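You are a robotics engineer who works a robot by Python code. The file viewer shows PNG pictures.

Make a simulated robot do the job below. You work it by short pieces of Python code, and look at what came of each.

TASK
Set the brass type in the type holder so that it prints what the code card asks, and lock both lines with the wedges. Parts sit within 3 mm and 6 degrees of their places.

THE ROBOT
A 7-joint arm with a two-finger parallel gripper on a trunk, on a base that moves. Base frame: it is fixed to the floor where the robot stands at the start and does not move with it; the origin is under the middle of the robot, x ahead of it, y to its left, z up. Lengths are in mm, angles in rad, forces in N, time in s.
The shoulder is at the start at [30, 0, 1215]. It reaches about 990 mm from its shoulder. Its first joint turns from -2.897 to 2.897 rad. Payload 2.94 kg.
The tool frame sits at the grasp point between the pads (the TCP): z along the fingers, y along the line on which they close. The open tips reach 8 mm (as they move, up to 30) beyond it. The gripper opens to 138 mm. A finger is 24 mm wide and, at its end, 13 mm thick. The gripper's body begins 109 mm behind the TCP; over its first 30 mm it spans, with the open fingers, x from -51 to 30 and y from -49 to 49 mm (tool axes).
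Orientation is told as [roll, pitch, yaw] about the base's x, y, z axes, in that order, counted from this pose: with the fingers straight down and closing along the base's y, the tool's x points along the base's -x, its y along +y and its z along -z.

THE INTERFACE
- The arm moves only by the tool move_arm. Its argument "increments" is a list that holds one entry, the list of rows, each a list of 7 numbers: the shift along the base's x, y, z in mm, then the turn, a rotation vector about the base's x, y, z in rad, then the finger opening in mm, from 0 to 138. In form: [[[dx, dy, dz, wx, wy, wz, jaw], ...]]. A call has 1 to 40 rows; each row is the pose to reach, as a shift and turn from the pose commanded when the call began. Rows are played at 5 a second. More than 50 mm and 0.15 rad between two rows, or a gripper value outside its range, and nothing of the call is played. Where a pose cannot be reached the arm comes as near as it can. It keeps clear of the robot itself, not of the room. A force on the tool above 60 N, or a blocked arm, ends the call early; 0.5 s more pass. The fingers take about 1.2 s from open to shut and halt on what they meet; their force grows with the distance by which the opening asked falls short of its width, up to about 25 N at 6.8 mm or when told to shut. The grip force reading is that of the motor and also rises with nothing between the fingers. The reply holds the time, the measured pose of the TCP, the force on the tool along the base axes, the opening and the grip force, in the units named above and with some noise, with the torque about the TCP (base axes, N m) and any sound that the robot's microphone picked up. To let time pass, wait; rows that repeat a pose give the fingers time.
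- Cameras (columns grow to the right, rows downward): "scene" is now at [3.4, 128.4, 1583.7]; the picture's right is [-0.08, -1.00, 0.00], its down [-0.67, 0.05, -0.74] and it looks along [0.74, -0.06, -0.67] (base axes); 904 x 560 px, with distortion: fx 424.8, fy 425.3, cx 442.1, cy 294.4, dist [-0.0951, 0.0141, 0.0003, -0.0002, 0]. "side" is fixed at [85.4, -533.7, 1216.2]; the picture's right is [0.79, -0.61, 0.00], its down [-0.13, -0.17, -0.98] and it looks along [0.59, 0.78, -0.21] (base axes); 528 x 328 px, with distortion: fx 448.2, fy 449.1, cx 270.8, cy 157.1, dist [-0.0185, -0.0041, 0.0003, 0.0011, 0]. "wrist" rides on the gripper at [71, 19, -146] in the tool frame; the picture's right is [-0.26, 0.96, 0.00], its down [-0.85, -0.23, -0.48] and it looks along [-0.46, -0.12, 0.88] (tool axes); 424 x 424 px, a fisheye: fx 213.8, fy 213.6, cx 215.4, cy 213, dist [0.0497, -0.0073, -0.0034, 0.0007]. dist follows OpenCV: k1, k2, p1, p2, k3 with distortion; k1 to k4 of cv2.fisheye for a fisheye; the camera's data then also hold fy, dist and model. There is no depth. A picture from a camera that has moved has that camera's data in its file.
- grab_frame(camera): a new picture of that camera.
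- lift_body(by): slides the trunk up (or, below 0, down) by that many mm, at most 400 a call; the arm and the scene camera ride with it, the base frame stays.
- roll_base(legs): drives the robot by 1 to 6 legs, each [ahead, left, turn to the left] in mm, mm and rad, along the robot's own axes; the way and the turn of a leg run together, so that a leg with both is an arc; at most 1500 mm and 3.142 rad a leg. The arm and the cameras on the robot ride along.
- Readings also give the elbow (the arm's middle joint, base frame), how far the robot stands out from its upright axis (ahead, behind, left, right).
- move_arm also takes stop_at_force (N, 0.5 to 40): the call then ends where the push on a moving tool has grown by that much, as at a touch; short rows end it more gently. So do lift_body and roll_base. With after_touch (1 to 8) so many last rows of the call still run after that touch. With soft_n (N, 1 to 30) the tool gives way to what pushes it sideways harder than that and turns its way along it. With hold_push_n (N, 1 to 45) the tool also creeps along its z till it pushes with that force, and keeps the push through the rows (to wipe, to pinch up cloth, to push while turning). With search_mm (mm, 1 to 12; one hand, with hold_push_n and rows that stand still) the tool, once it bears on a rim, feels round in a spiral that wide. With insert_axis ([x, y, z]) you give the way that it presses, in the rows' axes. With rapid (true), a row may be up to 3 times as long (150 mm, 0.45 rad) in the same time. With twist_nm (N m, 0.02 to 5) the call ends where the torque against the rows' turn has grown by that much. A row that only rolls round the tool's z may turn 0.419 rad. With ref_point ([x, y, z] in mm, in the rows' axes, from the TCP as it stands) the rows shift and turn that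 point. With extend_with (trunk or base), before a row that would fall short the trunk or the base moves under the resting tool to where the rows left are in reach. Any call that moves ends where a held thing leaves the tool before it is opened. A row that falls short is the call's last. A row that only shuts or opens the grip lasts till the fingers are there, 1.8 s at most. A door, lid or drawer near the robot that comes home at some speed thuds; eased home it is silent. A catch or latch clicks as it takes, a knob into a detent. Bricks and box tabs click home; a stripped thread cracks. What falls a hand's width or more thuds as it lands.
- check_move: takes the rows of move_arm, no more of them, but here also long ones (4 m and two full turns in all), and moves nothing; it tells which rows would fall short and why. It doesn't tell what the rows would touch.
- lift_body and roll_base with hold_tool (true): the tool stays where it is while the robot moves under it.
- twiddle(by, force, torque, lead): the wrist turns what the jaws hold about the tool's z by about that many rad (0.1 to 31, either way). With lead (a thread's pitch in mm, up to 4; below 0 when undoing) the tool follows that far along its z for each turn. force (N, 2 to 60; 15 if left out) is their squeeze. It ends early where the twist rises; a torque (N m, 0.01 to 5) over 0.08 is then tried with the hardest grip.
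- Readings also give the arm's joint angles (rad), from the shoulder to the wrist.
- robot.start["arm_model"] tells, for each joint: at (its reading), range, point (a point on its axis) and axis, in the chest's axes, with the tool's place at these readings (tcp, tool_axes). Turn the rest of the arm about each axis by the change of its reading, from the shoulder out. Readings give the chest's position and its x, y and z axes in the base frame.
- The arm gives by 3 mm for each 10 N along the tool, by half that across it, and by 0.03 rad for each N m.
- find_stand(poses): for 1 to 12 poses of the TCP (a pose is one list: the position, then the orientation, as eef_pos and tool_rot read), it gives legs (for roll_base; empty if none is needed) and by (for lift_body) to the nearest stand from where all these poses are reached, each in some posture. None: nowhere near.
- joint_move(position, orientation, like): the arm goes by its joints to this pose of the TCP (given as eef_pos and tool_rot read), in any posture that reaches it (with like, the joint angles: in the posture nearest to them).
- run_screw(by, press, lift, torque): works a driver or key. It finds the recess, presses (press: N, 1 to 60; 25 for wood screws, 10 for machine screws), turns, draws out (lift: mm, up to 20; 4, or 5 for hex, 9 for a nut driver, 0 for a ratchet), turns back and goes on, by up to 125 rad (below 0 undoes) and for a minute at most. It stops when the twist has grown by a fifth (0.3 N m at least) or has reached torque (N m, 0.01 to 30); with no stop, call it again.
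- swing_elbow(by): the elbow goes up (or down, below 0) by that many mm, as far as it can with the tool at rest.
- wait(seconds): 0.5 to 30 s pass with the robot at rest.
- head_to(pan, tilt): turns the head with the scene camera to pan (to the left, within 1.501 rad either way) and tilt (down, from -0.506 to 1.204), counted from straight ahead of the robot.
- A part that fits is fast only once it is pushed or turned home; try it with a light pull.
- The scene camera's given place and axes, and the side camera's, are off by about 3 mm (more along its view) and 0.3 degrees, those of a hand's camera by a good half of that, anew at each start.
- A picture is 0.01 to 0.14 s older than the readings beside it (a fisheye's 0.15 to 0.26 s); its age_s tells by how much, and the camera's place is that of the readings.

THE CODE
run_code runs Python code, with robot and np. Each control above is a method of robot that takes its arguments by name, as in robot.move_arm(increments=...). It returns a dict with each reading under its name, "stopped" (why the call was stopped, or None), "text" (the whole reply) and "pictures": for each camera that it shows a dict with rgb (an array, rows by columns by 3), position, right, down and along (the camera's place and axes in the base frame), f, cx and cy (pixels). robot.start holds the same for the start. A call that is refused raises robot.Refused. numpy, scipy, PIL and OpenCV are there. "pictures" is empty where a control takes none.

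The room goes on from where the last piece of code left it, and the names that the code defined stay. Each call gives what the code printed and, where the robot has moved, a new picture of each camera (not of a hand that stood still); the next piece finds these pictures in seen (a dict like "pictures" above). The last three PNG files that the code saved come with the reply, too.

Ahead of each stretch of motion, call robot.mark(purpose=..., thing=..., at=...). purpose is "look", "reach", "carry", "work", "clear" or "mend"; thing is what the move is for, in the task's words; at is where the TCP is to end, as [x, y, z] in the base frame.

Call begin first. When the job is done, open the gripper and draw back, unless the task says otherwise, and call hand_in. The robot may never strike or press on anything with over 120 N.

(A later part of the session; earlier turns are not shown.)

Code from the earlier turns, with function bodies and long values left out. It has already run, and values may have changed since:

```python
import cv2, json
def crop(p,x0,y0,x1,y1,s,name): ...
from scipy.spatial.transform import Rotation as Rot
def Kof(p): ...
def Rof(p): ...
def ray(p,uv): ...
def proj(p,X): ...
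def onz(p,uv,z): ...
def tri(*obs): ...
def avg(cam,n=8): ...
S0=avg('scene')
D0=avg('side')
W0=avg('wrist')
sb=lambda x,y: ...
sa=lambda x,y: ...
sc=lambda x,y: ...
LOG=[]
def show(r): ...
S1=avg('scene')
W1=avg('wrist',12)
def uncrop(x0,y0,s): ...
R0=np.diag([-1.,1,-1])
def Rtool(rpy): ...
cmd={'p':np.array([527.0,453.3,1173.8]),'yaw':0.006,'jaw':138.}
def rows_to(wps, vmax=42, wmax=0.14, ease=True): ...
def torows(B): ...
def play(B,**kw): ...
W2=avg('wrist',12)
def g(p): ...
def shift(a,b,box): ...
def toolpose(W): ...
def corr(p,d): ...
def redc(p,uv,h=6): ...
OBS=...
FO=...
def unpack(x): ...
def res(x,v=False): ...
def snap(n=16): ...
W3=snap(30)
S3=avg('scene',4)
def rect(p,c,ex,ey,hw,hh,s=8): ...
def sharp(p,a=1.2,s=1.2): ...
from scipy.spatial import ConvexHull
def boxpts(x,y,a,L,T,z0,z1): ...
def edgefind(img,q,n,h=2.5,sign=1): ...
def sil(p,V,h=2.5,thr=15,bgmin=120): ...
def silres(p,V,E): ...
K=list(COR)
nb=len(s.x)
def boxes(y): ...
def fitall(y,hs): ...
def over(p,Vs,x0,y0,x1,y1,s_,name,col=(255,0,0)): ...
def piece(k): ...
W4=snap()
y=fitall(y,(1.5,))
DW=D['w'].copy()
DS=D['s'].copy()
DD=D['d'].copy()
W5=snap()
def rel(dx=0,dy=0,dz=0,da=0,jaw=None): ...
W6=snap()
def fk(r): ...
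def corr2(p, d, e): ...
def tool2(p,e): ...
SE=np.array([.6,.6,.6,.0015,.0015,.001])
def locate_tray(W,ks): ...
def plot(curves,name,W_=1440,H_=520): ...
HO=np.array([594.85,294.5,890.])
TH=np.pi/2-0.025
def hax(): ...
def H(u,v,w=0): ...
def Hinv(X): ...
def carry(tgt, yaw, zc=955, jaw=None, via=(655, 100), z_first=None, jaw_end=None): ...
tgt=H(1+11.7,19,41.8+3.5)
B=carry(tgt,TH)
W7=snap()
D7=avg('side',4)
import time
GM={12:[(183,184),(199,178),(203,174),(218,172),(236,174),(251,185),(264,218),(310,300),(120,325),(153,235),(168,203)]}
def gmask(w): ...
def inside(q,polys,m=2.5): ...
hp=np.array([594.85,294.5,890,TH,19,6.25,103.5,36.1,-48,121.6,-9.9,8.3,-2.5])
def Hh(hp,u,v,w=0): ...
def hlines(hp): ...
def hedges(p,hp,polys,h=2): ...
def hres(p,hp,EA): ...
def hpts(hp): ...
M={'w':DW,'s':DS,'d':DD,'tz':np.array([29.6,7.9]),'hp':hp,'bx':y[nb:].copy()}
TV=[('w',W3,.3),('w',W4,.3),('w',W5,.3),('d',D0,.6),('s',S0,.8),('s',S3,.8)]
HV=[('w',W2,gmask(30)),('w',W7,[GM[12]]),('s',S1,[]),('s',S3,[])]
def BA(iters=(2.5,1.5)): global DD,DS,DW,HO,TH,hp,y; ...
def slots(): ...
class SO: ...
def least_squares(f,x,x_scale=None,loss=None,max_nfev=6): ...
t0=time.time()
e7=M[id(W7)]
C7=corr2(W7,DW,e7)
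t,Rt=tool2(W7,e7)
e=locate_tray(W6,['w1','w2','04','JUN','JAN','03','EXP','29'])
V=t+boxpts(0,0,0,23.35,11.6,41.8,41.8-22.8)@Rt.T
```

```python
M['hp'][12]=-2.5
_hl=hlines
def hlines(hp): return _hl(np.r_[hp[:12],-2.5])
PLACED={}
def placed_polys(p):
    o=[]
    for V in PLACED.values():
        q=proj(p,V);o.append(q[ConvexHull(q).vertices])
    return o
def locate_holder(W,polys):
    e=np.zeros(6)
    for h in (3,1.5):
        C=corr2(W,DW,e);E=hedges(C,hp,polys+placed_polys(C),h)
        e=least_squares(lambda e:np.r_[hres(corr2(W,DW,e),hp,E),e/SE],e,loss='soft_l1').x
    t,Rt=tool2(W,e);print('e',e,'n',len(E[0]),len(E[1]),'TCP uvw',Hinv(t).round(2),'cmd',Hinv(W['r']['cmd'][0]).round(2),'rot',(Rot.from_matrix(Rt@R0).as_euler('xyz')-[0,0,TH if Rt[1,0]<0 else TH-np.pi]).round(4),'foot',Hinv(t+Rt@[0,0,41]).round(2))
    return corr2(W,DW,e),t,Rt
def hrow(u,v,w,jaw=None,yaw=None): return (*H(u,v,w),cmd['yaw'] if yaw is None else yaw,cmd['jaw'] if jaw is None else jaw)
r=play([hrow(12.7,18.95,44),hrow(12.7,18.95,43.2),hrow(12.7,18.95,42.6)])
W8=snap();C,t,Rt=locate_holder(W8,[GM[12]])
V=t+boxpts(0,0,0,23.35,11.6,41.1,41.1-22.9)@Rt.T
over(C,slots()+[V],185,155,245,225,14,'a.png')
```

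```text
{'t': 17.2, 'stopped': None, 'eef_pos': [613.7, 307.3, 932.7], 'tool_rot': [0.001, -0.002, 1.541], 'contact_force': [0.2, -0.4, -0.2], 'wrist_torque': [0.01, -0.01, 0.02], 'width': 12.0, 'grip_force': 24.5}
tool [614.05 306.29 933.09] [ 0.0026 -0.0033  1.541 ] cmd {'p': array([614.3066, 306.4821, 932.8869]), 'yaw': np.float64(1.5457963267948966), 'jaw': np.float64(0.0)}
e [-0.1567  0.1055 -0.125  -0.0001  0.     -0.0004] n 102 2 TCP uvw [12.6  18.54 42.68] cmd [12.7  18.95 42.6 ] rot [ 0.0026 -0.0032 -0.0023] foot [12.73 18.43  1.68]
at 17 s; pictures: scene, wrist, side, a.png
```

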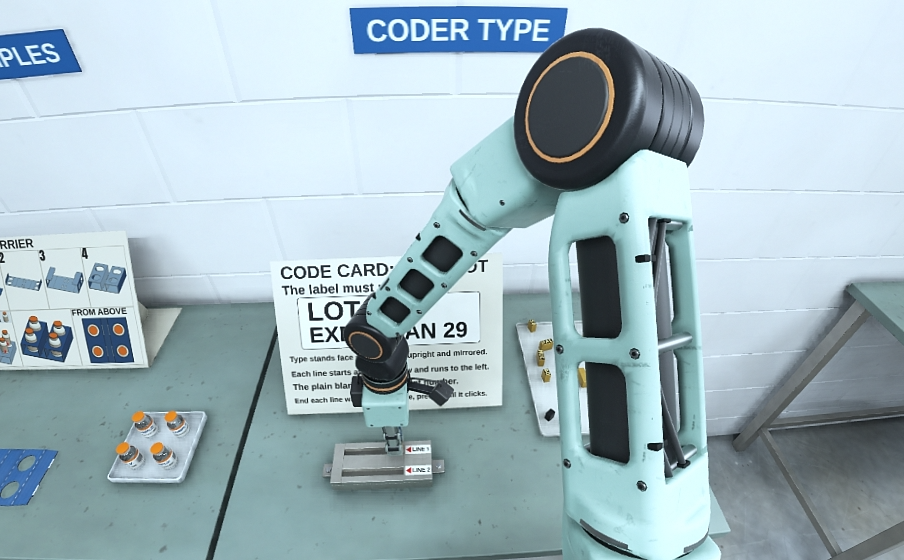

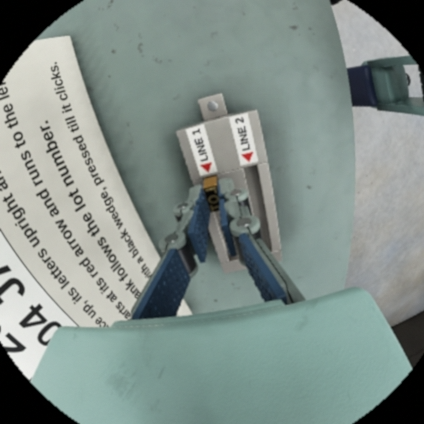

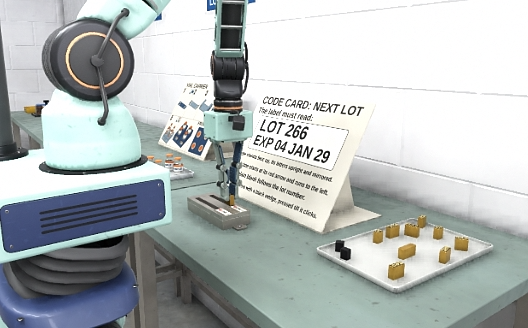

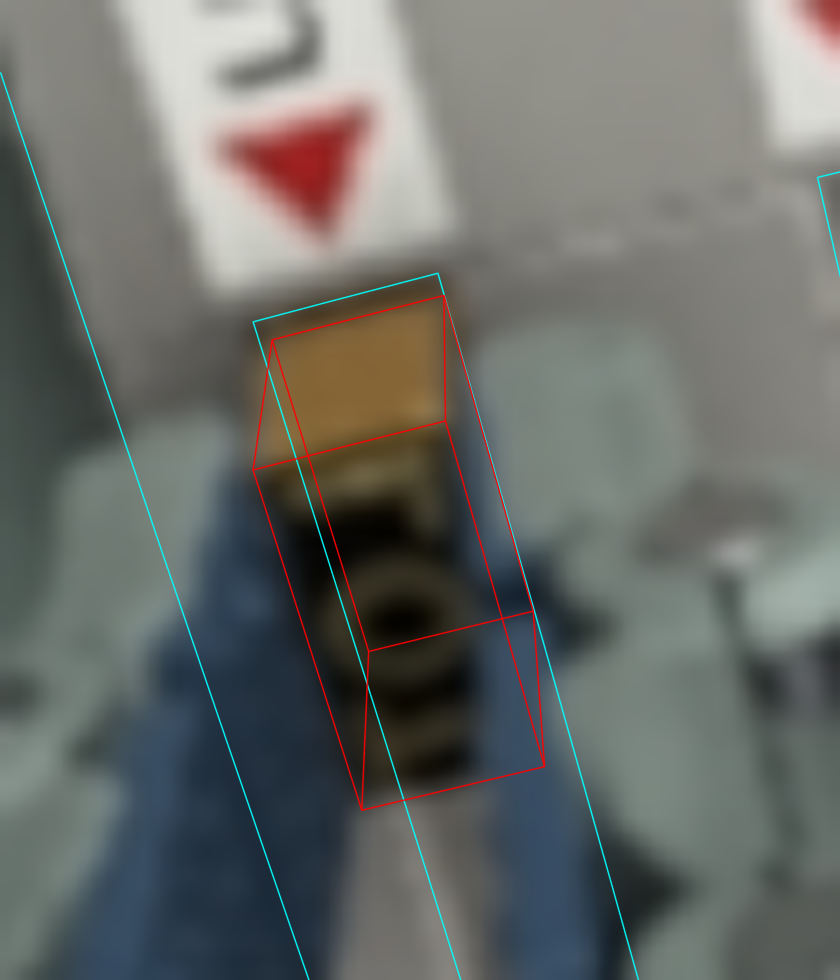

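```python
r=play([hrow(12.95,19.1,w) for w in (41.8,40.8,39.5,37.5,35.5,33.5,32.3,31.3,30.3,29.5,28.7)],stop_at_force=3)
W9=snap();C,t,Rt=locate_holder(W9,[GM[12]]);D9=avg('side',4)
V=t+boxpts(0,0,0,23.35,11.6,41.1,41.1-22.9)@Rt.T
over(C,slots()+[V],185,155,245,225,14,'a.png')
over(corr(D9,DD),slots()+[V],205,180,255,225,20,'c.png')
```

```text
t: 19.4
eef_pos: [613.5, 306.9, 921.5]
tool_rot: [0.001, -0.004, 1.541]
contact_force: [0.2, 0.0, 0.1]
wrist_torque: [0.04, -0.01, -0.02]
width: 12.0
grip_force: 24.9
joint angles: [0.07, 0.66, 0.627, 2.187, -0.78, 0.529, -0.377]
elbow: [517.1, 133.9, 1483.5]
joints allow a turn about the tool's z of: [5.061, -2.967]
trunk travel left (down, up): [-435.0, 18.0]
robot x, y, heading: [242.3, 130.0, 0.009]
stands out: [423.0, 283.0, 283.0, 283.0]
chest position: [241.8, 127.6, 1216.4]
chest axes: [[1.0, 0.0063, 0.0], [-0.0063, 1.0, 0.0], [0.0, 0.0, 1.0]]
head pan, tilt: [-0.079, 0.733]
stopped in row 9: the force on the tool changed by as much as was asked; the commanded pose now lies on the row's line, as far along as the tool got
{'t': 19.4, 'stopped': "stopped in row 9: the force on the tool changed by as much as was asked; the commanded pose now lies on the row's line, as far along as the tool got", 'eef_pos': [613.5, 306.9, 921.5], 'tool_rot': [0.001, -0.004, 1.541], 'contact_force': [0.2, 0.0, 0.1], 'wrist_torque': [0.04, -0.01, -0.02], 'width': 12.0, 'grip_force': 24.9}
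tool [615.5  308.79 921.62] [ 0.0007 -0.0047  1.5414] cmd {'p': array([613.5, 306.9, 921.5]), 'yaw': np.float64(1.5457963267948966), 'jaw': np.float64(0.0)}
e [-1.1668 -1.7201 -0.0056 -0.0003  0.0001 -0.0006] n 99 2 TCP uvw [13.29 18.96 31.33] cmd [13.1  18.13 31.21] rot [ 0.0008 -0.0044 -0.002 ] foot [13.47 18.93 -9.67]
at 19 s; pictures: scene, wrist, side, a.png, c.png
```

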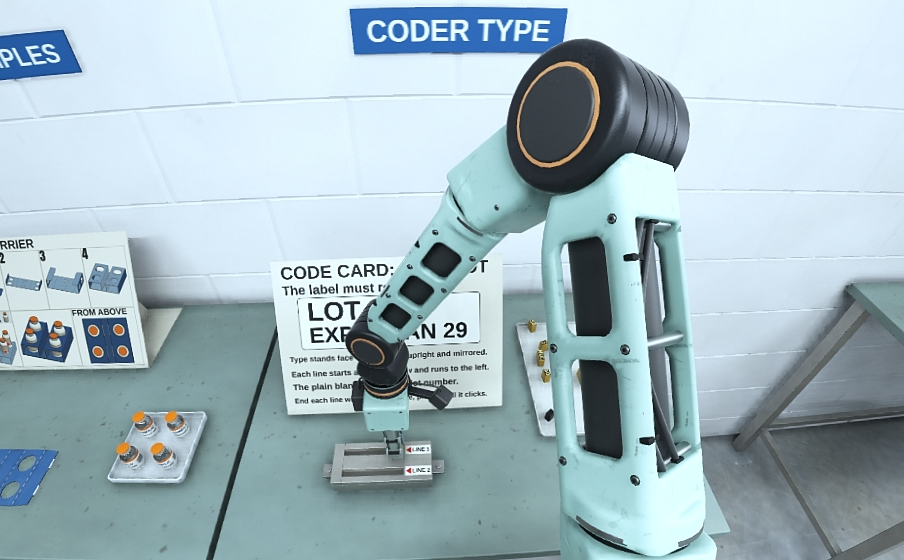

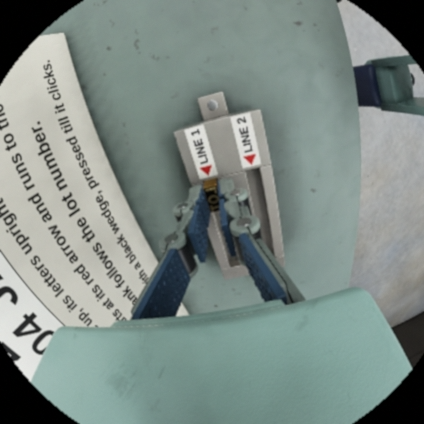

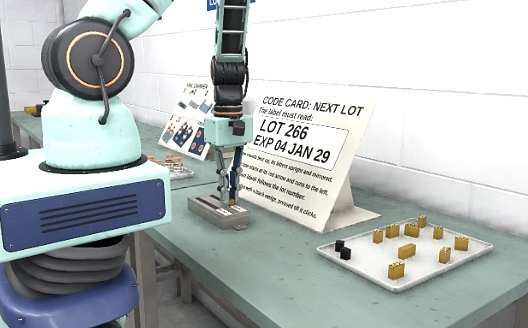

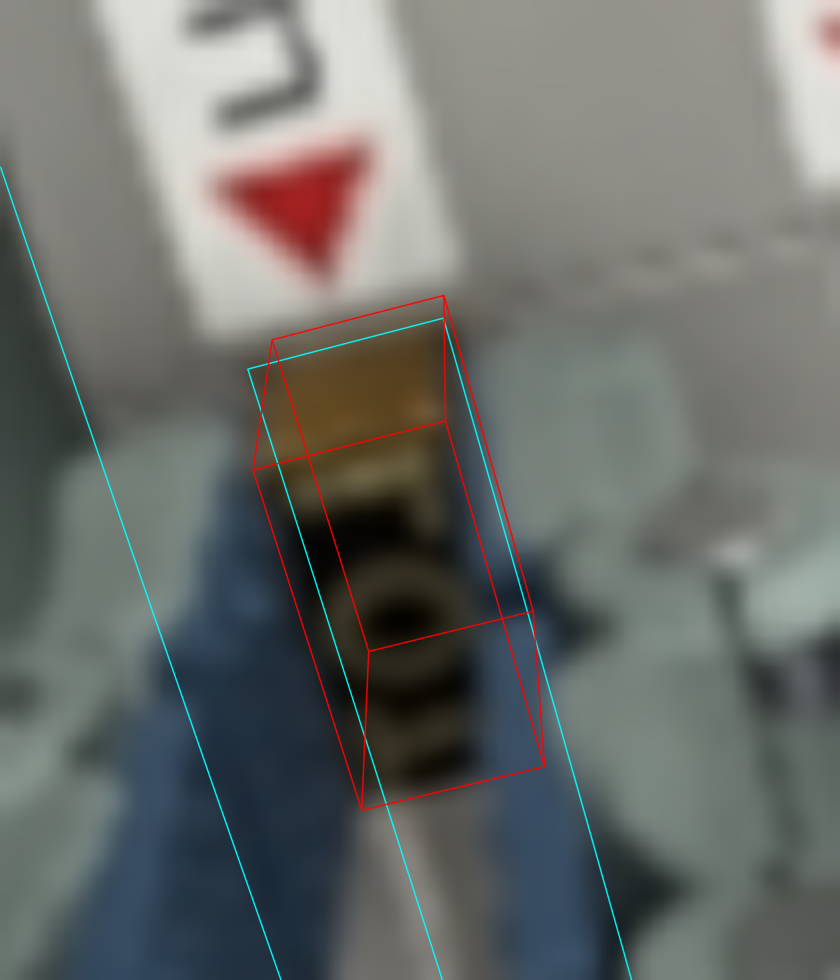

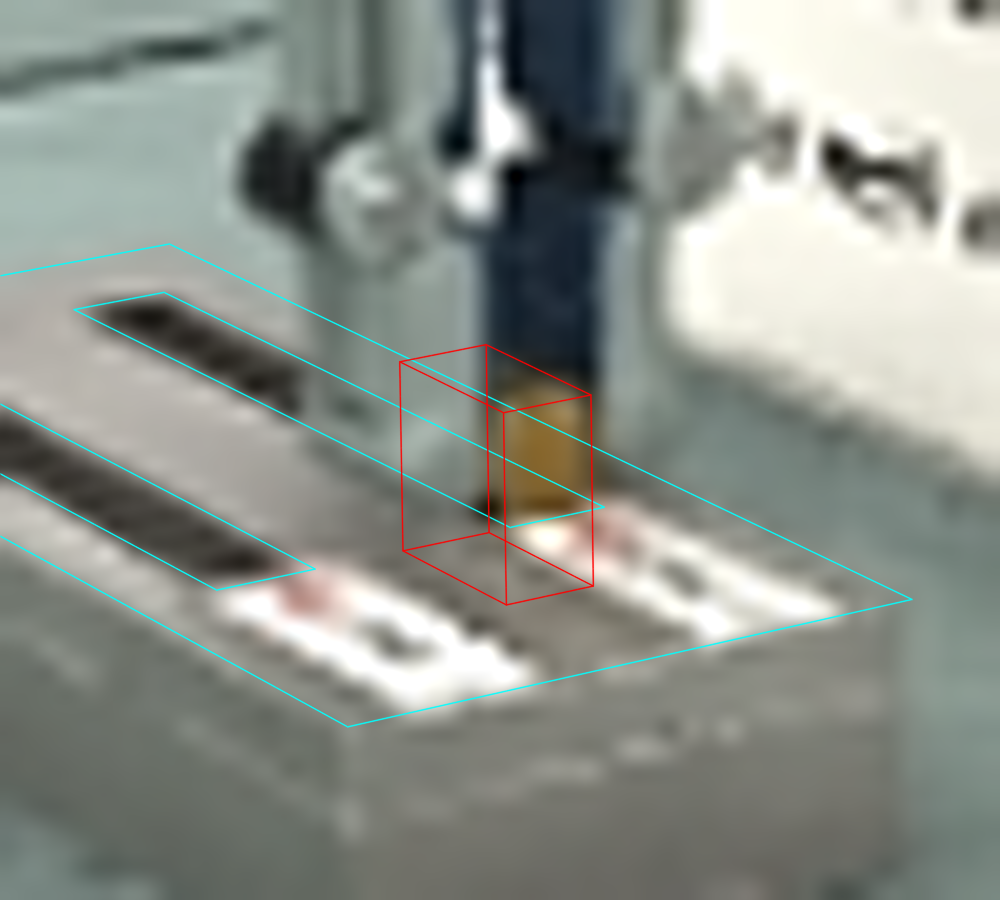

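```python
import re
cmd['p']=H(12.95,19.1,31.3)
def play(B,**kw):
    B=np.array(B,float); A=np.vstack([[*cmd['p'],cmd['yaw'],cmd['jaw']],B])
    r=robot.move_arm(increments=[torows(B)],**kw)
    if r['stopped'] is None: b=B[-1]
    else:
        m=re.search(r'row (\d+)',r['stopped']); i=min(int(m.group(1)),len(B)) if m else len(B)
        d=A[i,:3]-A[i-1,:3]; f=(np.array(r['eef_pos'])-A[i-1,:3])@d/max(d@d,1e-9); b=A[i].copy(); b[:3]=A[i-1,:3]+f*d
    cmd['p']=b[:3].copy();cmd['yaw']=float(b[3]);cmd['jaw']=float(b[4])
    r['cmd']=(cmd['p'].copy(),cmd['yaw']); show(r)
    ex=[l for l in r['text'].split('\n') if l.split(':')[0] not in robot.start and not l.startswith(('joints allow','stopped'))]
    if ex: print('EXTRA',ex)
    return r
def fl(v): return [float(x) for x in v]
def release(name,jaw=24):
    robot.mark(purpose='clear',thing=name,at=fl(cmd['p']+[0,0,22]))
    return play([rel(jaw=jaw),rel(dz=7,jaw=jaw),rel(dz=22,jaw=jaw)])
def reach(k,name,flip=False,off=0,z=904,jaw=26):
    x_,y_,a,L=piece(k); psi=a if not flip else (a-np.pi if a>0 else a+np.pi)
    tg=np.array([x_+off*np.cos(a),y_+off*np.sin(a),z])
    robot.mark(purpose='reach',thing=name,at=fl(tg))
    B=np.vstack([carry(tg+[0,0,22],psi,zc=945,jaw_end=jaw),[(*tg[:2],z+h,psi,jaw) for h in (12,5,1.5,0)]])
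    c=robot.check_move(increments=[torows(B)])['text'];print(len(B),c);assert c.startswith('every')
    return play(B)
release('brass type LOT')
W10=snap();D10=avg('side',4)
PLACED['LOT']=boxpts(*H(13.2,19)[:2],TH,23.3,11.55,HO[2],HO[2]+13)
C,t,Rt=locate_holder(W10,gmask(24))
over(C,slots()+list(PLACED.values()),175,140,255,225,12,'a.png')
over(corr(D10,DD),slots()+list(PLACED.values()),205,175,255,225,16,'b.png')
r=reach('266','brass type 266')
W11=snap();e=locate_tray(W11,['w1','w2','04','JUN','265','blank','266']);print(e,tool2(W11,e)[0])
crop(sharp(W11),170,150,260,240,10,'c.png')
```

```text
{'t': 20.7, 'stopped': None, 'eef_pos': [611.9, 306.9, 944.7], 'tool_rot': [-0.001, 0.005, 1.55], 'contact_force': [-0.4, -0.6, 0.0], 'wrist_torque': [-0.06, -0.02, 0.04], 'width': 24.1, 'grip_force': 0.0}
tool [612.42 307.93 943.91] [-0.0006  0.0057  1.5489] cmd {'p': array([614.4635, 306.7279, 943.5869]), 'yaw': 1.5457963267948966, 'jaw': 24.0}
e [ 0.7791 -1.2469 -2.3234  0.0001 -0.0002 -0.0007] n 113 2 TCP uvw [12.87 17.84 51.3 ] cmd [12.95 19.1  53.3 ] rot [-0.0008  0.0056  0.0053] foot [12.64 17.87 10.3 ]
17 every row is in reach
{'t': 24.4, 'stopped': None, 'eef_pos': [789.6, -132.6, 906.6], 'tool_rot': [0.0, -0.001, 0.208], 'contact_force': [-0.6, -0.4, -0.4], 'wrist_torque': [-0.03, 0.01, -0.01], 'width': 24.1, 'grip_force': 0.1}
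tool [ 792.45 -131.51  906.8 ] [-0.0005  0.0001  0.2082] cmd {'p': array([ 791.222 , -130.5183,  904.    ]), 'yaw': 0.2081076421530154, 'jaw': 26.0}
[-2.5134  0.0076 -0.4509 -0.0035 -0.0004 -0.002 ] [ 789.9382 -131.5014  906.3537]
at 24 s; pictures: scene, wrist, side, a.png, b.png, c.png
```

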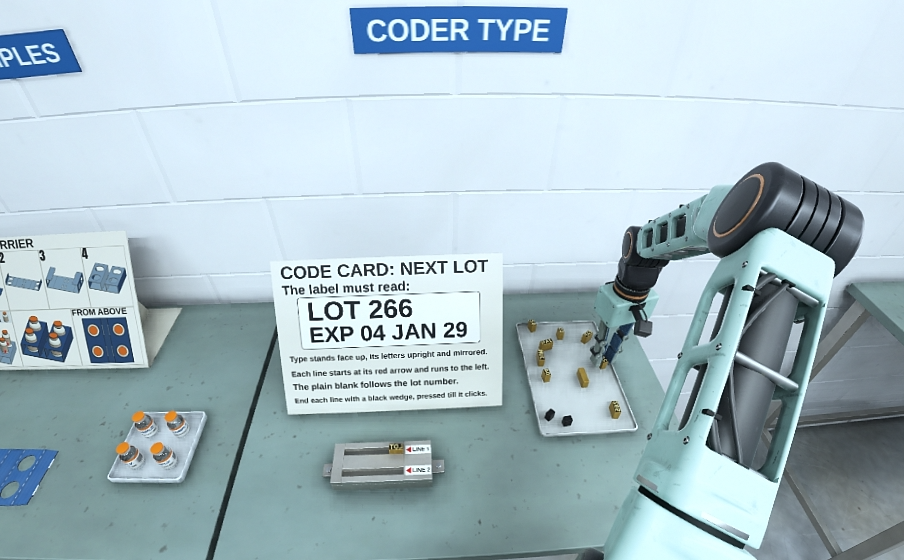

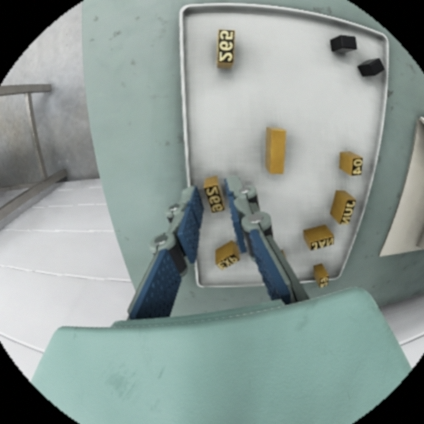

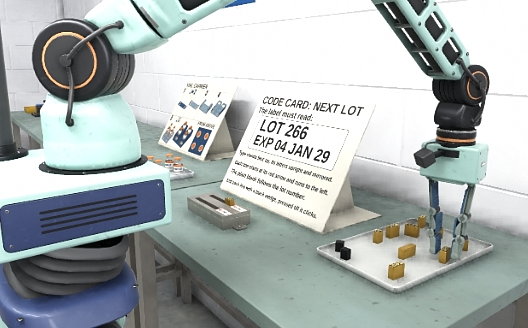

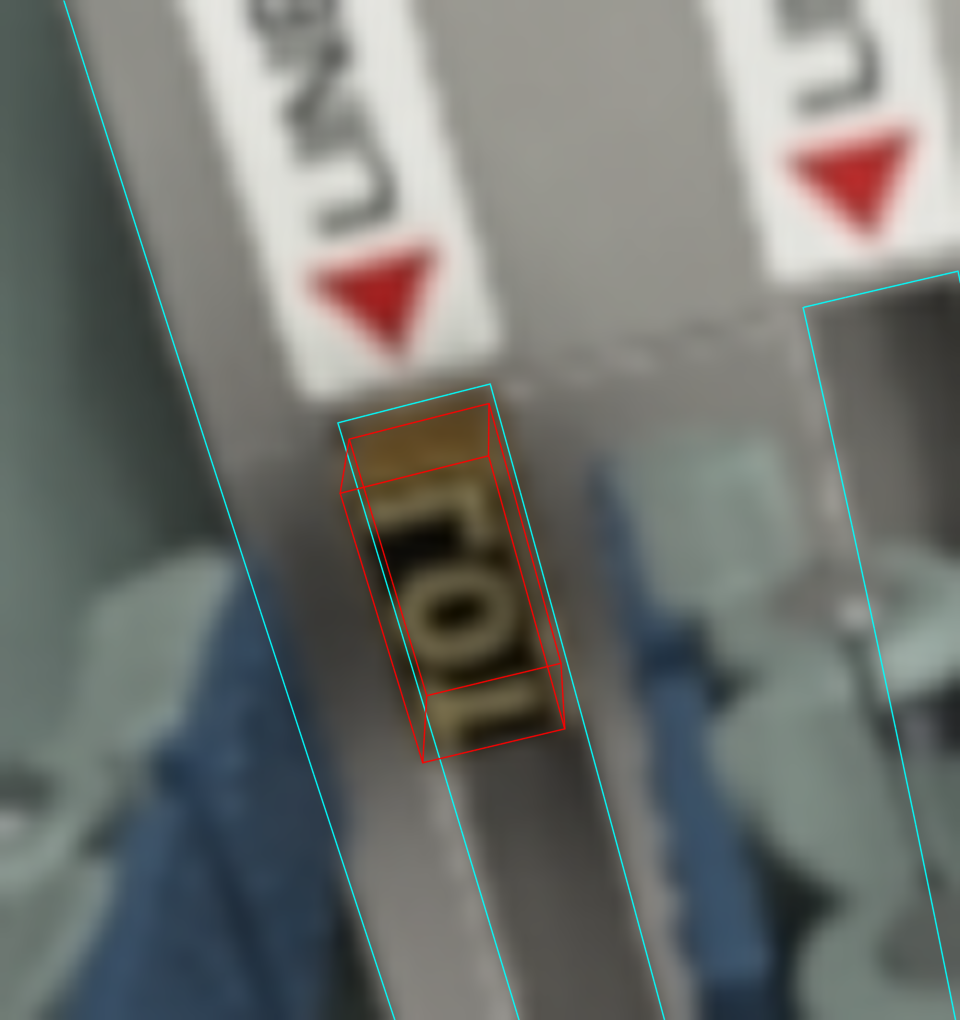

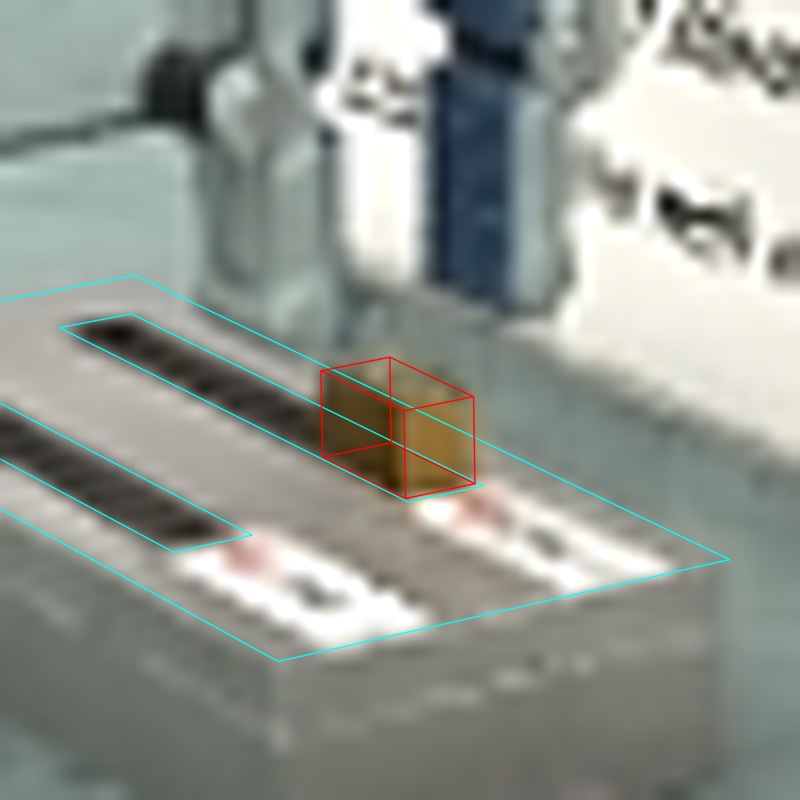

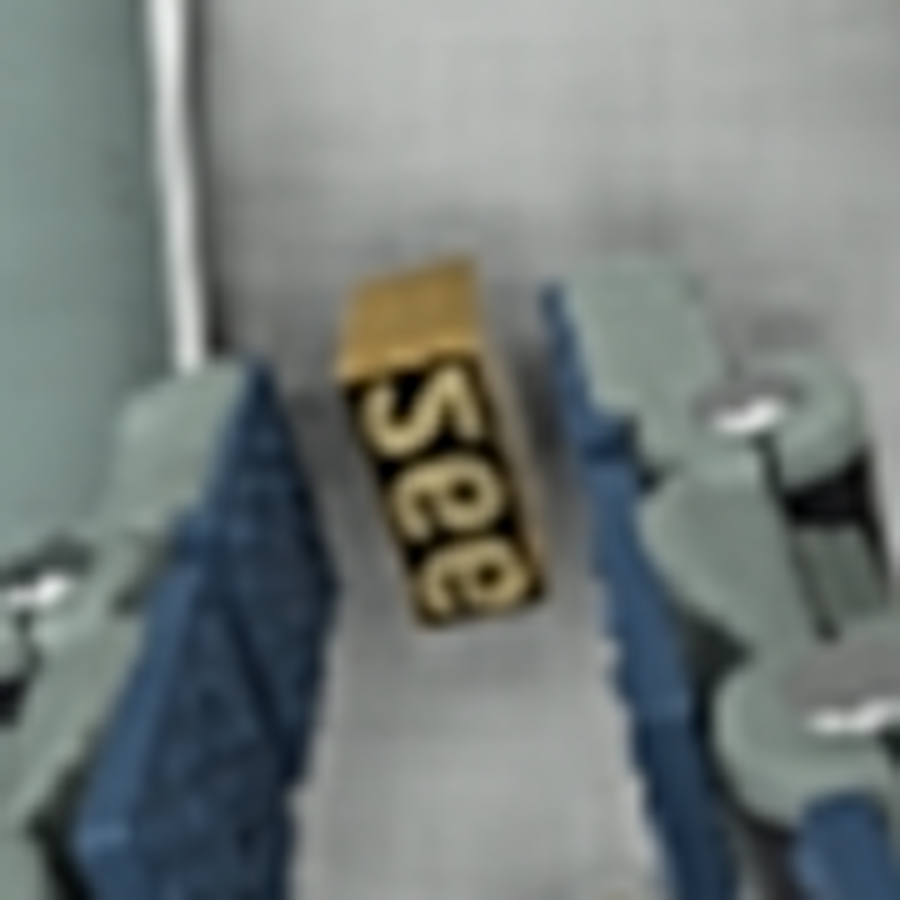

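```python
SE[:]=[1,1,1,.002,.002,.0015]
W11['skip']=('LOT','03','29');TV.append(('w',W11,.3));HV.append(('w',W8,[GM[12]]));BA()
for k in K: print(k,piece(k).round(2))
print(M[id(W11)],tool2(W11,M[id(W11)])[0])
LEFT=[k for k in K if k!='LOT']
def visible(W,w):
    C=corr(W,DW);Bx=boxes(y);o=[]
    for k in LEFT:
        q=proj(C,Bx[k])
        if q[:,1].min()>6 and q[:,1].max()<285 and np.hypot(*(q-[215,213]).T).max()<225 and q[:,0].min()>6 and q[:,0].max()<417 and not any(inside(i,gmask(w),1) for i in list(q)+[q.mean(0)]): o.append(k)
    return o
HELD={}
def grip(k,**kw):
    play([rel(jaw=18,**kw),rel(jaw=0,**kw)]); LEFT.remove(k)
    W=snap();ks=visible(W,12);e=locate_tray(W,ks);t,Rt=tool2(W,e)
    c=Rt.T@(np.r_[piece(k)[:2],M['bx'][0]]-t); print(ks,e,t.round(2),'foot in tool',c.round(2))
    HELD.update(k=k,c=c,L=piece(k)[3],h=M['bx'][3 if k[0]=='w' else 2 if k=='blank' else 1]-M['bx'][0],T=M['bx'][5 if k[0]=='w' else 4],W=W)
    over(corr2(W,DW,e),[heldV(t,Rt)],185,155,245,225,12,'a.png'); return W
def heldV(t,Rt): c=HELD['c']; return t+boxpts(c[0],0,0,HELD['L'],HELD['T'],c[2],c[2]-HELD['h'])@Rt.T
def prow(u,v,w,**kw):  # row for the held piece's foot at u,v,w
    sgn=-1 if HELD['yaw']>0 else 1
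    return hrow(u-sgn*HELD['c'][0],v,w+HELD['c'][2],yaw=HELD['yaw'],**kw)
def bring(name,u,v,yaw,du=4.5):
    HELD['yaw']=yaw
    robot.mark(purpose='carry',thing=name,at=fl(prow(u,v,-10)[:3]))
    B=np.vstack([carry(np.array(prow(u+du,v,13)[:3]),yaw,zc=962),[prow(u+du*.7,v,7),prow(u+1.6,v,4.2),prow(u+1.2,v,3),prow(u+1,v,2.2)]])
    c=robot.check_move(increments=[torows(B)])['text'];print(len(B),c);assert c.startswith('every')
    play(B); return look_held()
def look_held(name='b.png'):
    W=snap();C=corr(W,DW);q=proj(C,heldV(*toolpose(W)));C,t,Rt=locate_holder(W,[GM[12],q[ConvexHull(q).vertices]])
    HELD['foot']=Hinv(t+Rt@(HELD['c']*[1,0,1]));print('piece foot',HELD['foot'].round(2))
    over(C,slots()+[heldV(t,Rt)]+list(PLACED.values()),165,110,265,235,9,name); return W
W12=grip('266')
assert 10<LOG[-1]['width']<13.5
W13=bring('brass type 266',38.0,19,TH+.002)
```

```text
278 2624 w [ 1.7963 -1.7001  1.7361  0.0006 -0.0002  0.0011] tz [29.636   7.8932] 
hp [595.0478 294.2843 890.337    1.5439  19.0086   6.2934 103.8638  35.9915 -47.5984 121.9486  -9.4275   8.2056  -2.5   ] 
bx [862.3541 885.2339 882.8171 881.2096  11.5379  10.7689]
LOT [714.75 -39.24  -1.39  23.27]
04 [764.81  -1.26   0.1   16.57]
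JUN [811.44  -1.03  -0.08  27.38]
JAN [846.81 -22.19   1.77  26.96]
29 [906.25  -5.16  -2.93  16.37]
03 [877.24 -63.29   3.13  15.83]
EXP [ 862.71 -121.73    2.18   23.05]
266 [ 791.73 -130.57    0.22   25.34]
265 [ 671.25 -115.72    3.05   25.55]
blank [754.03 -77.52  -0.01  36.13]
w1 [673.19  14.48   2.2   14.89]
w2 [657.12 -15.29   1.68  14.7 ]
[-1.9833  0.0625 -0.2828 -0.0032 -0.0005 -0.0004] [ 790.4683 -131.4465  906.5218]
{'t': 25.4, 'stopped': None, 'eef_pos': [789.6, -132.8, 906.5], 'tool_rot': [0.0, -0.001, 0.208], 'contact_force': [-0.9, -0.1, -0.1], 'wrist_torque': [-0.01, 0.02, -0.01], 'width': 12.1, 'grip_force': 25.2}
EXTRA ['mean force: [-0.09, -0.1, 0.06]']
tool [ 792.37 -131.63  906.71] [-0.0007  0.      0.2082] cmd {'p': array([ 791.222 , -130.5183,  904.    ]), 'yaw': 0.2081076421530154, 'jaw': 0.0}
['04', 'JUN', 'JAN', '265', 'blank'] [-2.1499 -0.3918 -1.2771 -0.0017 -0.0003 -0.0007] [ 790.22 -132.02  905.44] foot in tool [-1.79  1.2  43.08]
19 every row is in reach
{'t': 29.6, 'stopped': None, 'eef_pos': [614.2, 332.0, 936.8], 'tool_rot': [0.0, -0.002, 1.544], 'contact_force': [0.4, 0.2, -1.1], 'wrist_torque': [-0.01, -0.02, 0.03], 'width': 12.1, 'grip_force': 24.9}
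tool [614.56 331.46 936.02] [-0.0005 -0.0002  1.543 ] cmd {'p': array([615.04  , 330.9756, 935.6159]), 'yaw': 1.5459464359614017, 'jaw': 0.0}
e [-0.0561 -1.3133  0.7056 -0.0003  0.0001  0.0003] n 121 2 TCP uvw [36.37 18.49 46.39] cmd [37.21 19.   45.28] rot [-0.0004  0.0001 -0.0007] foot [36.37 18.5   5.39]
piece foot [38.15 18.5   3.31]
at 30 s; pictures: scene, wrist, side, a.png, b.png
```

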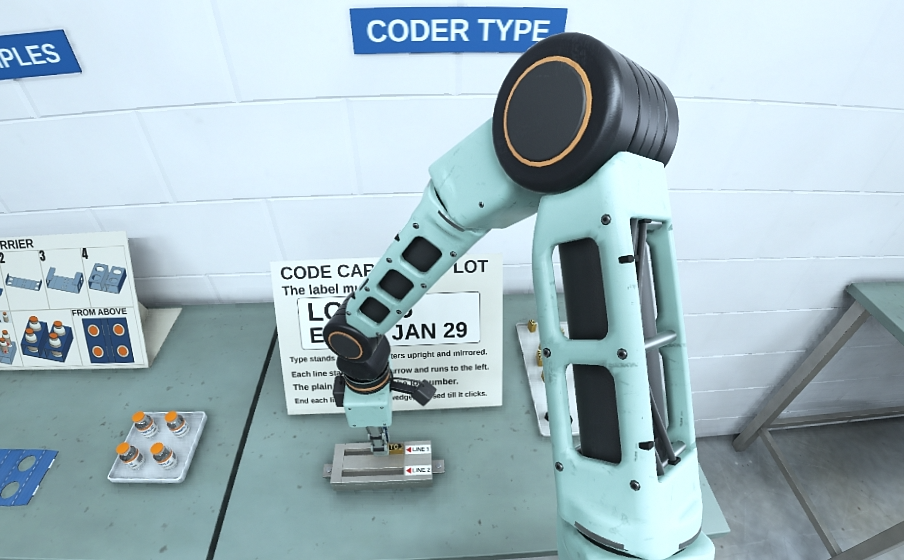

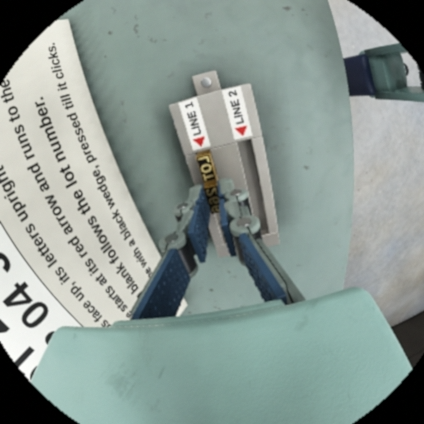

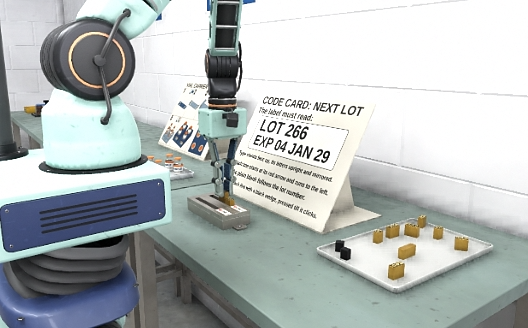

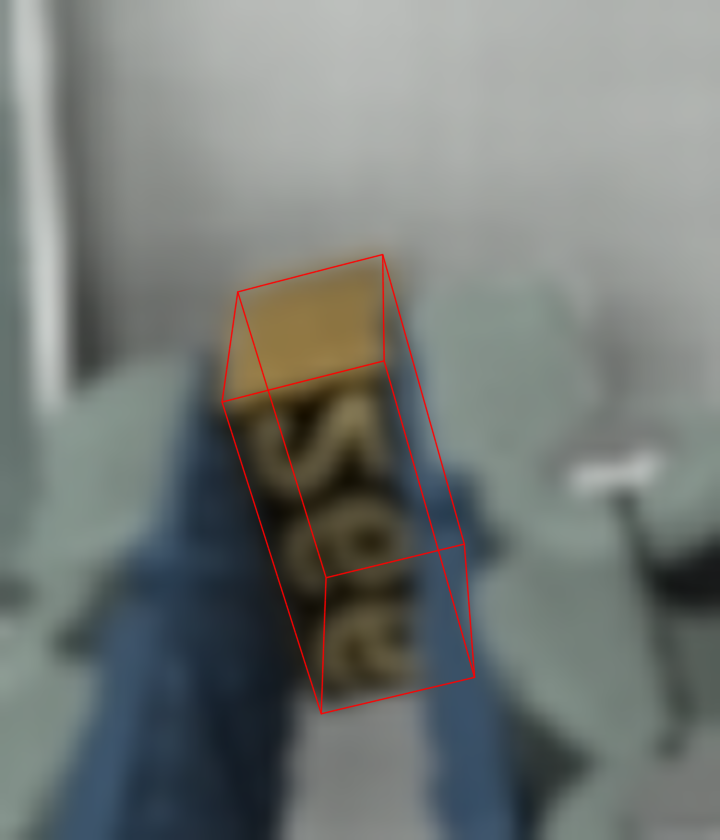

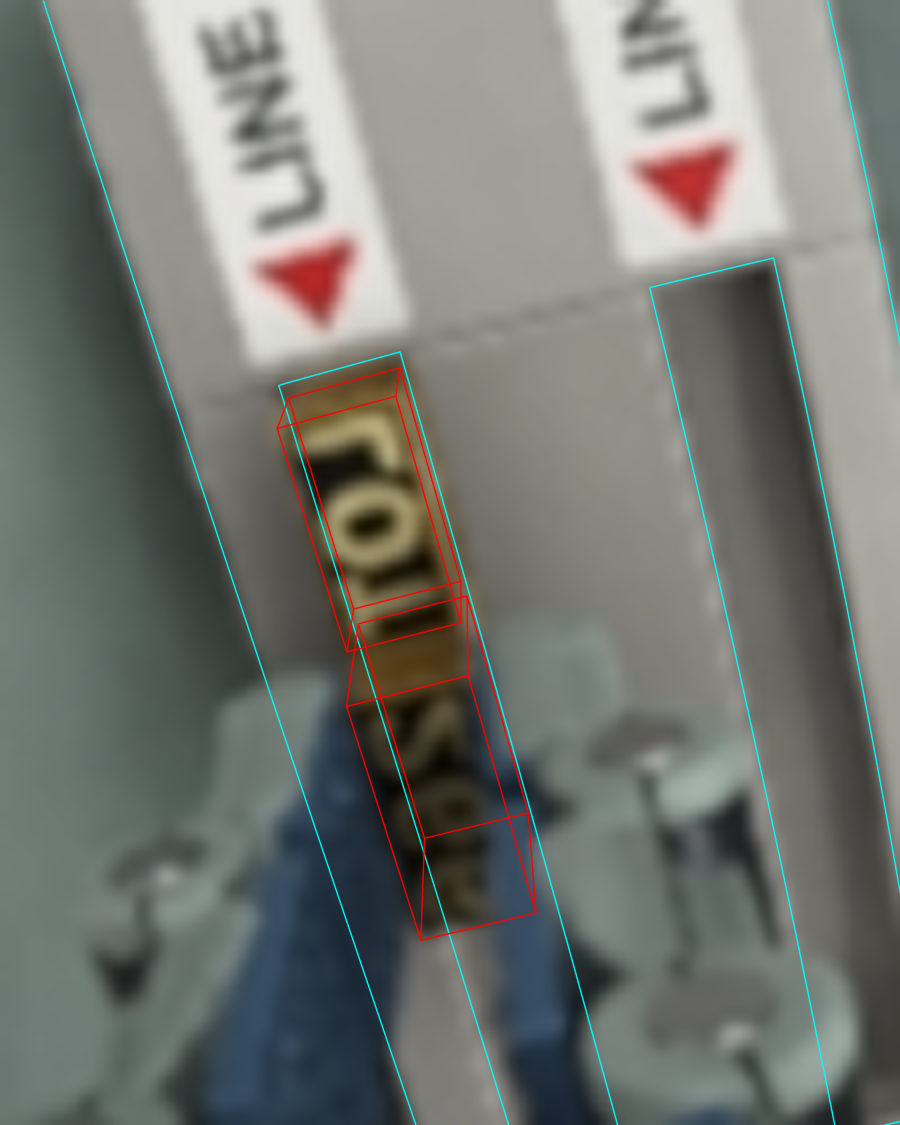

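```python
r=play([prow(u,v,w) for u,v,w in [(39.8,19.3,1.6),(40,19.3,.6),(40,19.3,-.6),(40,19.3,-2.5),(39.8,19.25,-5),(39.2,19.2,-7.3),(38.6,19.2,-8.8),(38.3,19.2,-9.8),(38.3,19.2,-10.8),(38.3,19.2,-11.8),(38.3,19.2,-12.8)]],stop_at_force=3)
W14=look_held()
```

```text
{'t': 32.5, 'stopped': "stopped in row 11: the force on the tool changed by as much as was asked; the commanded pose now lies on the row's line, as far along as the tool got", 'eef_pos': [616.3, 330.3, 924.2], 'tool_rot': [0.0, -0.002, 1.544], 'contact_force': [0.2, 0.0, 0.2], 'wrist_torque': [0.0, -0.02, -0.03], 'width': 12.1, 'grip_force': 25.5}
tool [615.23 330.3  923.92] [ 0.0005 -0.0004  1.5428] cmd {'p': array([615.2211, 330.2705, 924.2   ]), 'yaw': 1.5459464359614017, 'jaw': 0.0}
e [ 0.0915 -0.6757 -0.2323 -0.0004  0.     -0.0005] n 118 2 TCP uvw [35.87 19.31 33.35] cmd [36.51 19.2  33.86] rot [ 0.0005 -0.     -0.0016] foot [35.87 19.3  -7.65]
piece foot [37.65 19.3  -9.73]
at 32 s; pictures: scene, wrist, side, b.png
```

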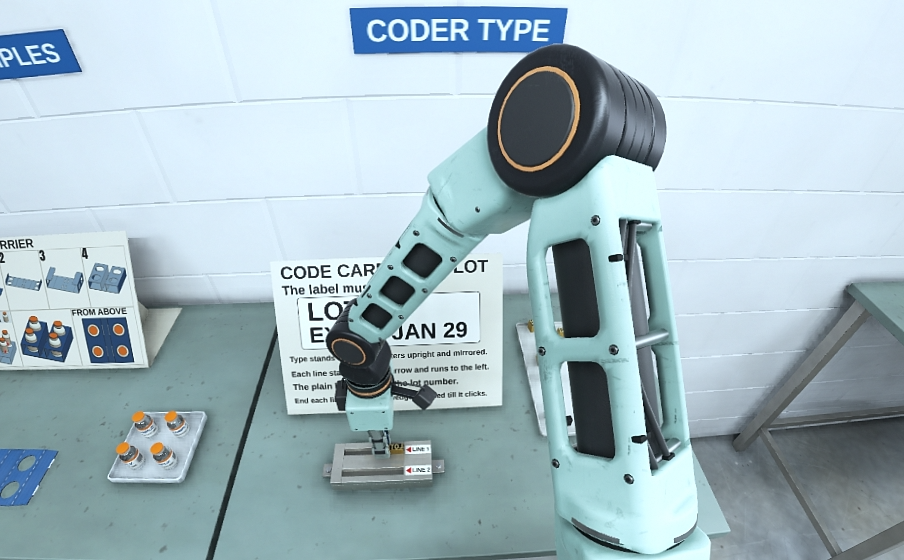

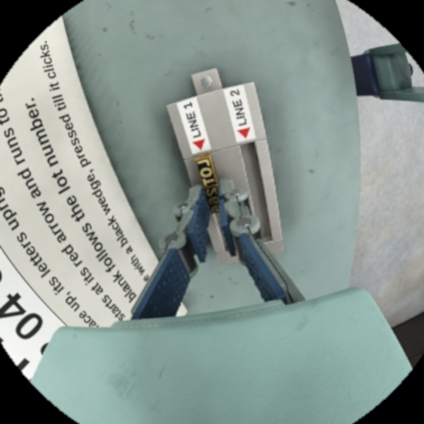

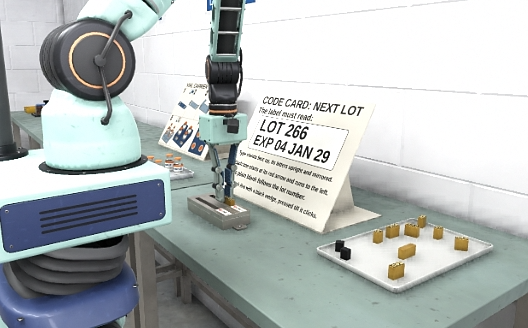

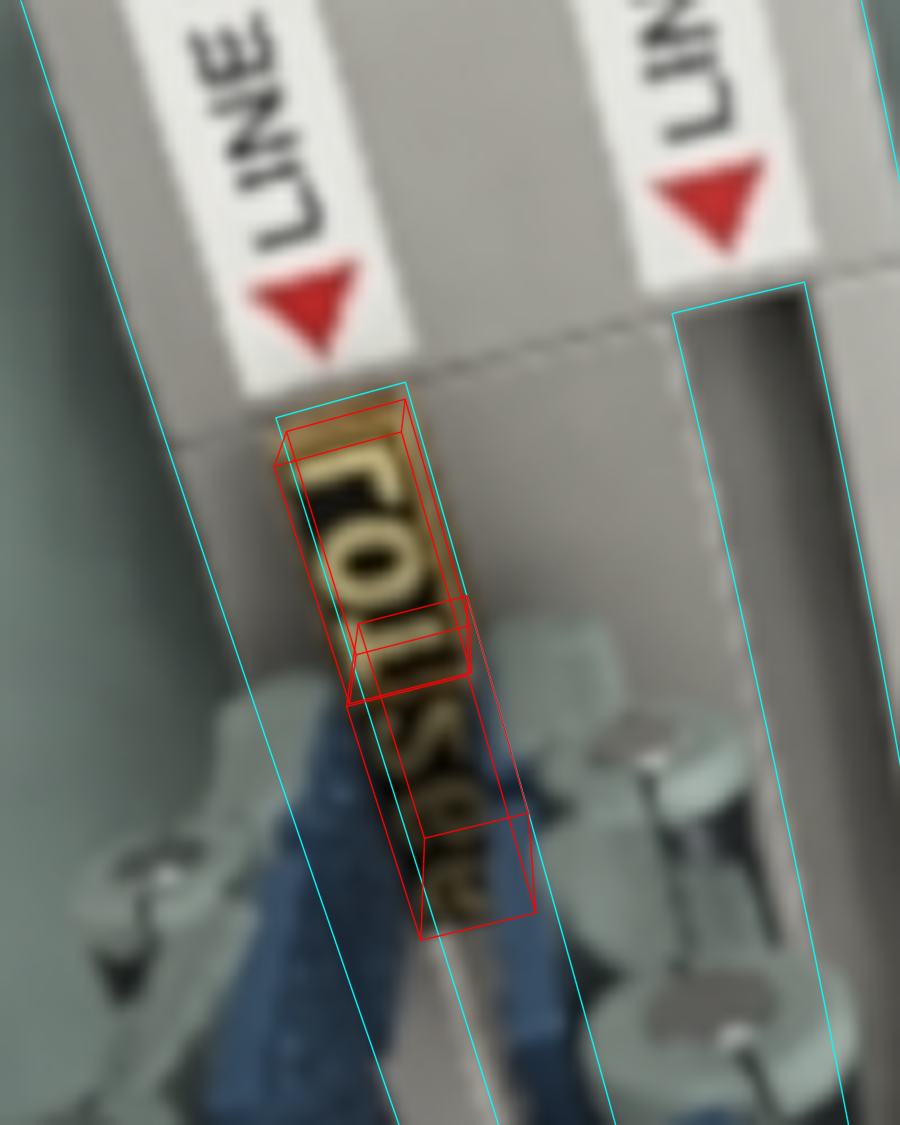

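```python
def setplaced(k,u,v): PLACED[k]=boxpts(*H(u,v)[:2],TH,HELD['L'] if k==HELD['k'] else piece(k)[3],11.55,HO[2],HO[2]+(13 if k[0] not in 'bw' else 10.5 if k=='blank' else 9))
def after(jaw=24,name='a.png'):
    W=snap();C,t,Rt=locate_holder(W,gmask(jaw));W['C']=C
    over(C,slots()+list(PLACED.values()),165,110,265,235,9,name);return W
setplaced('266',37.5,19.2)
release('brass type 266');W15=after(name='c.png')
r=reach('blank','plain blank',z=904.6,jaw=24)
W16=snap();ks=visible(W16,24);e=locate_tray(W16,ks+['blank']);print(ks,e,tool2(W16,e)[0])
over(corr2(W16,DW,e),[boxes(y)['blank']],170,150,260,240,10,'b.png')
```

```text
{'t': 33.8, 'stopped': None, 'eef_pos': [614.6, 329.8, 945.2], 'tool_rot': [0.0, -0.002, 1.546], 'contact_force': [-0.2, -0.7, 0.2], 'wrist_torque': [-0.01, -0.01, -0.02], 'width': 23.7, 'grip_force': 0.2}
tool [613.93 329.74 944.39] [-0.0001  0.0001  1.5438] cmd {'p': array([615.2211, 330.2705, 946.2   ]), 'yaw': 1.5459464359614017, 'jaw': 24.0}
e [-0.1031 -0.0512  0.3039 -0.      0.0001 -0.0003] n 124 2 TCP uvw [35.89 17.82 54.36] cmd [36.51 19.2  55.86] rot [-0.      0.0001 -0.0004] foot [35.89 17.82 13.36]
17 every row is in reach
{'t': 37.5, 'stopped': None, 'eef_pos': [753.5, -78.3, 903.3], 'tool_rot': [0.004, 0.0, -0.008], 'contact_force': [-0.3, -0.2, 0.4], 'wrist_torque': [0.03, 0.02, 0.01], 'width': 24.3, 'grip_force': 0.0}
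tool [753.12 -78.82 902.69] [ 0.004   0.0004 -0.0114] cmd {'p': array([754.0331, -77.5242, 904.6   ]), 'yaw': -0.010924347646656802, 'jaw': 24.0}
['04', 'JUN', '265', 'w1', 'w2'] [-0.2525 -0.3081  1.044  -0.0004 -0.0005  0.    ] [752.8662 -79.1248 903.7358]
at 38 s; pictures: scene, wrist, side, c.png, b.png
```

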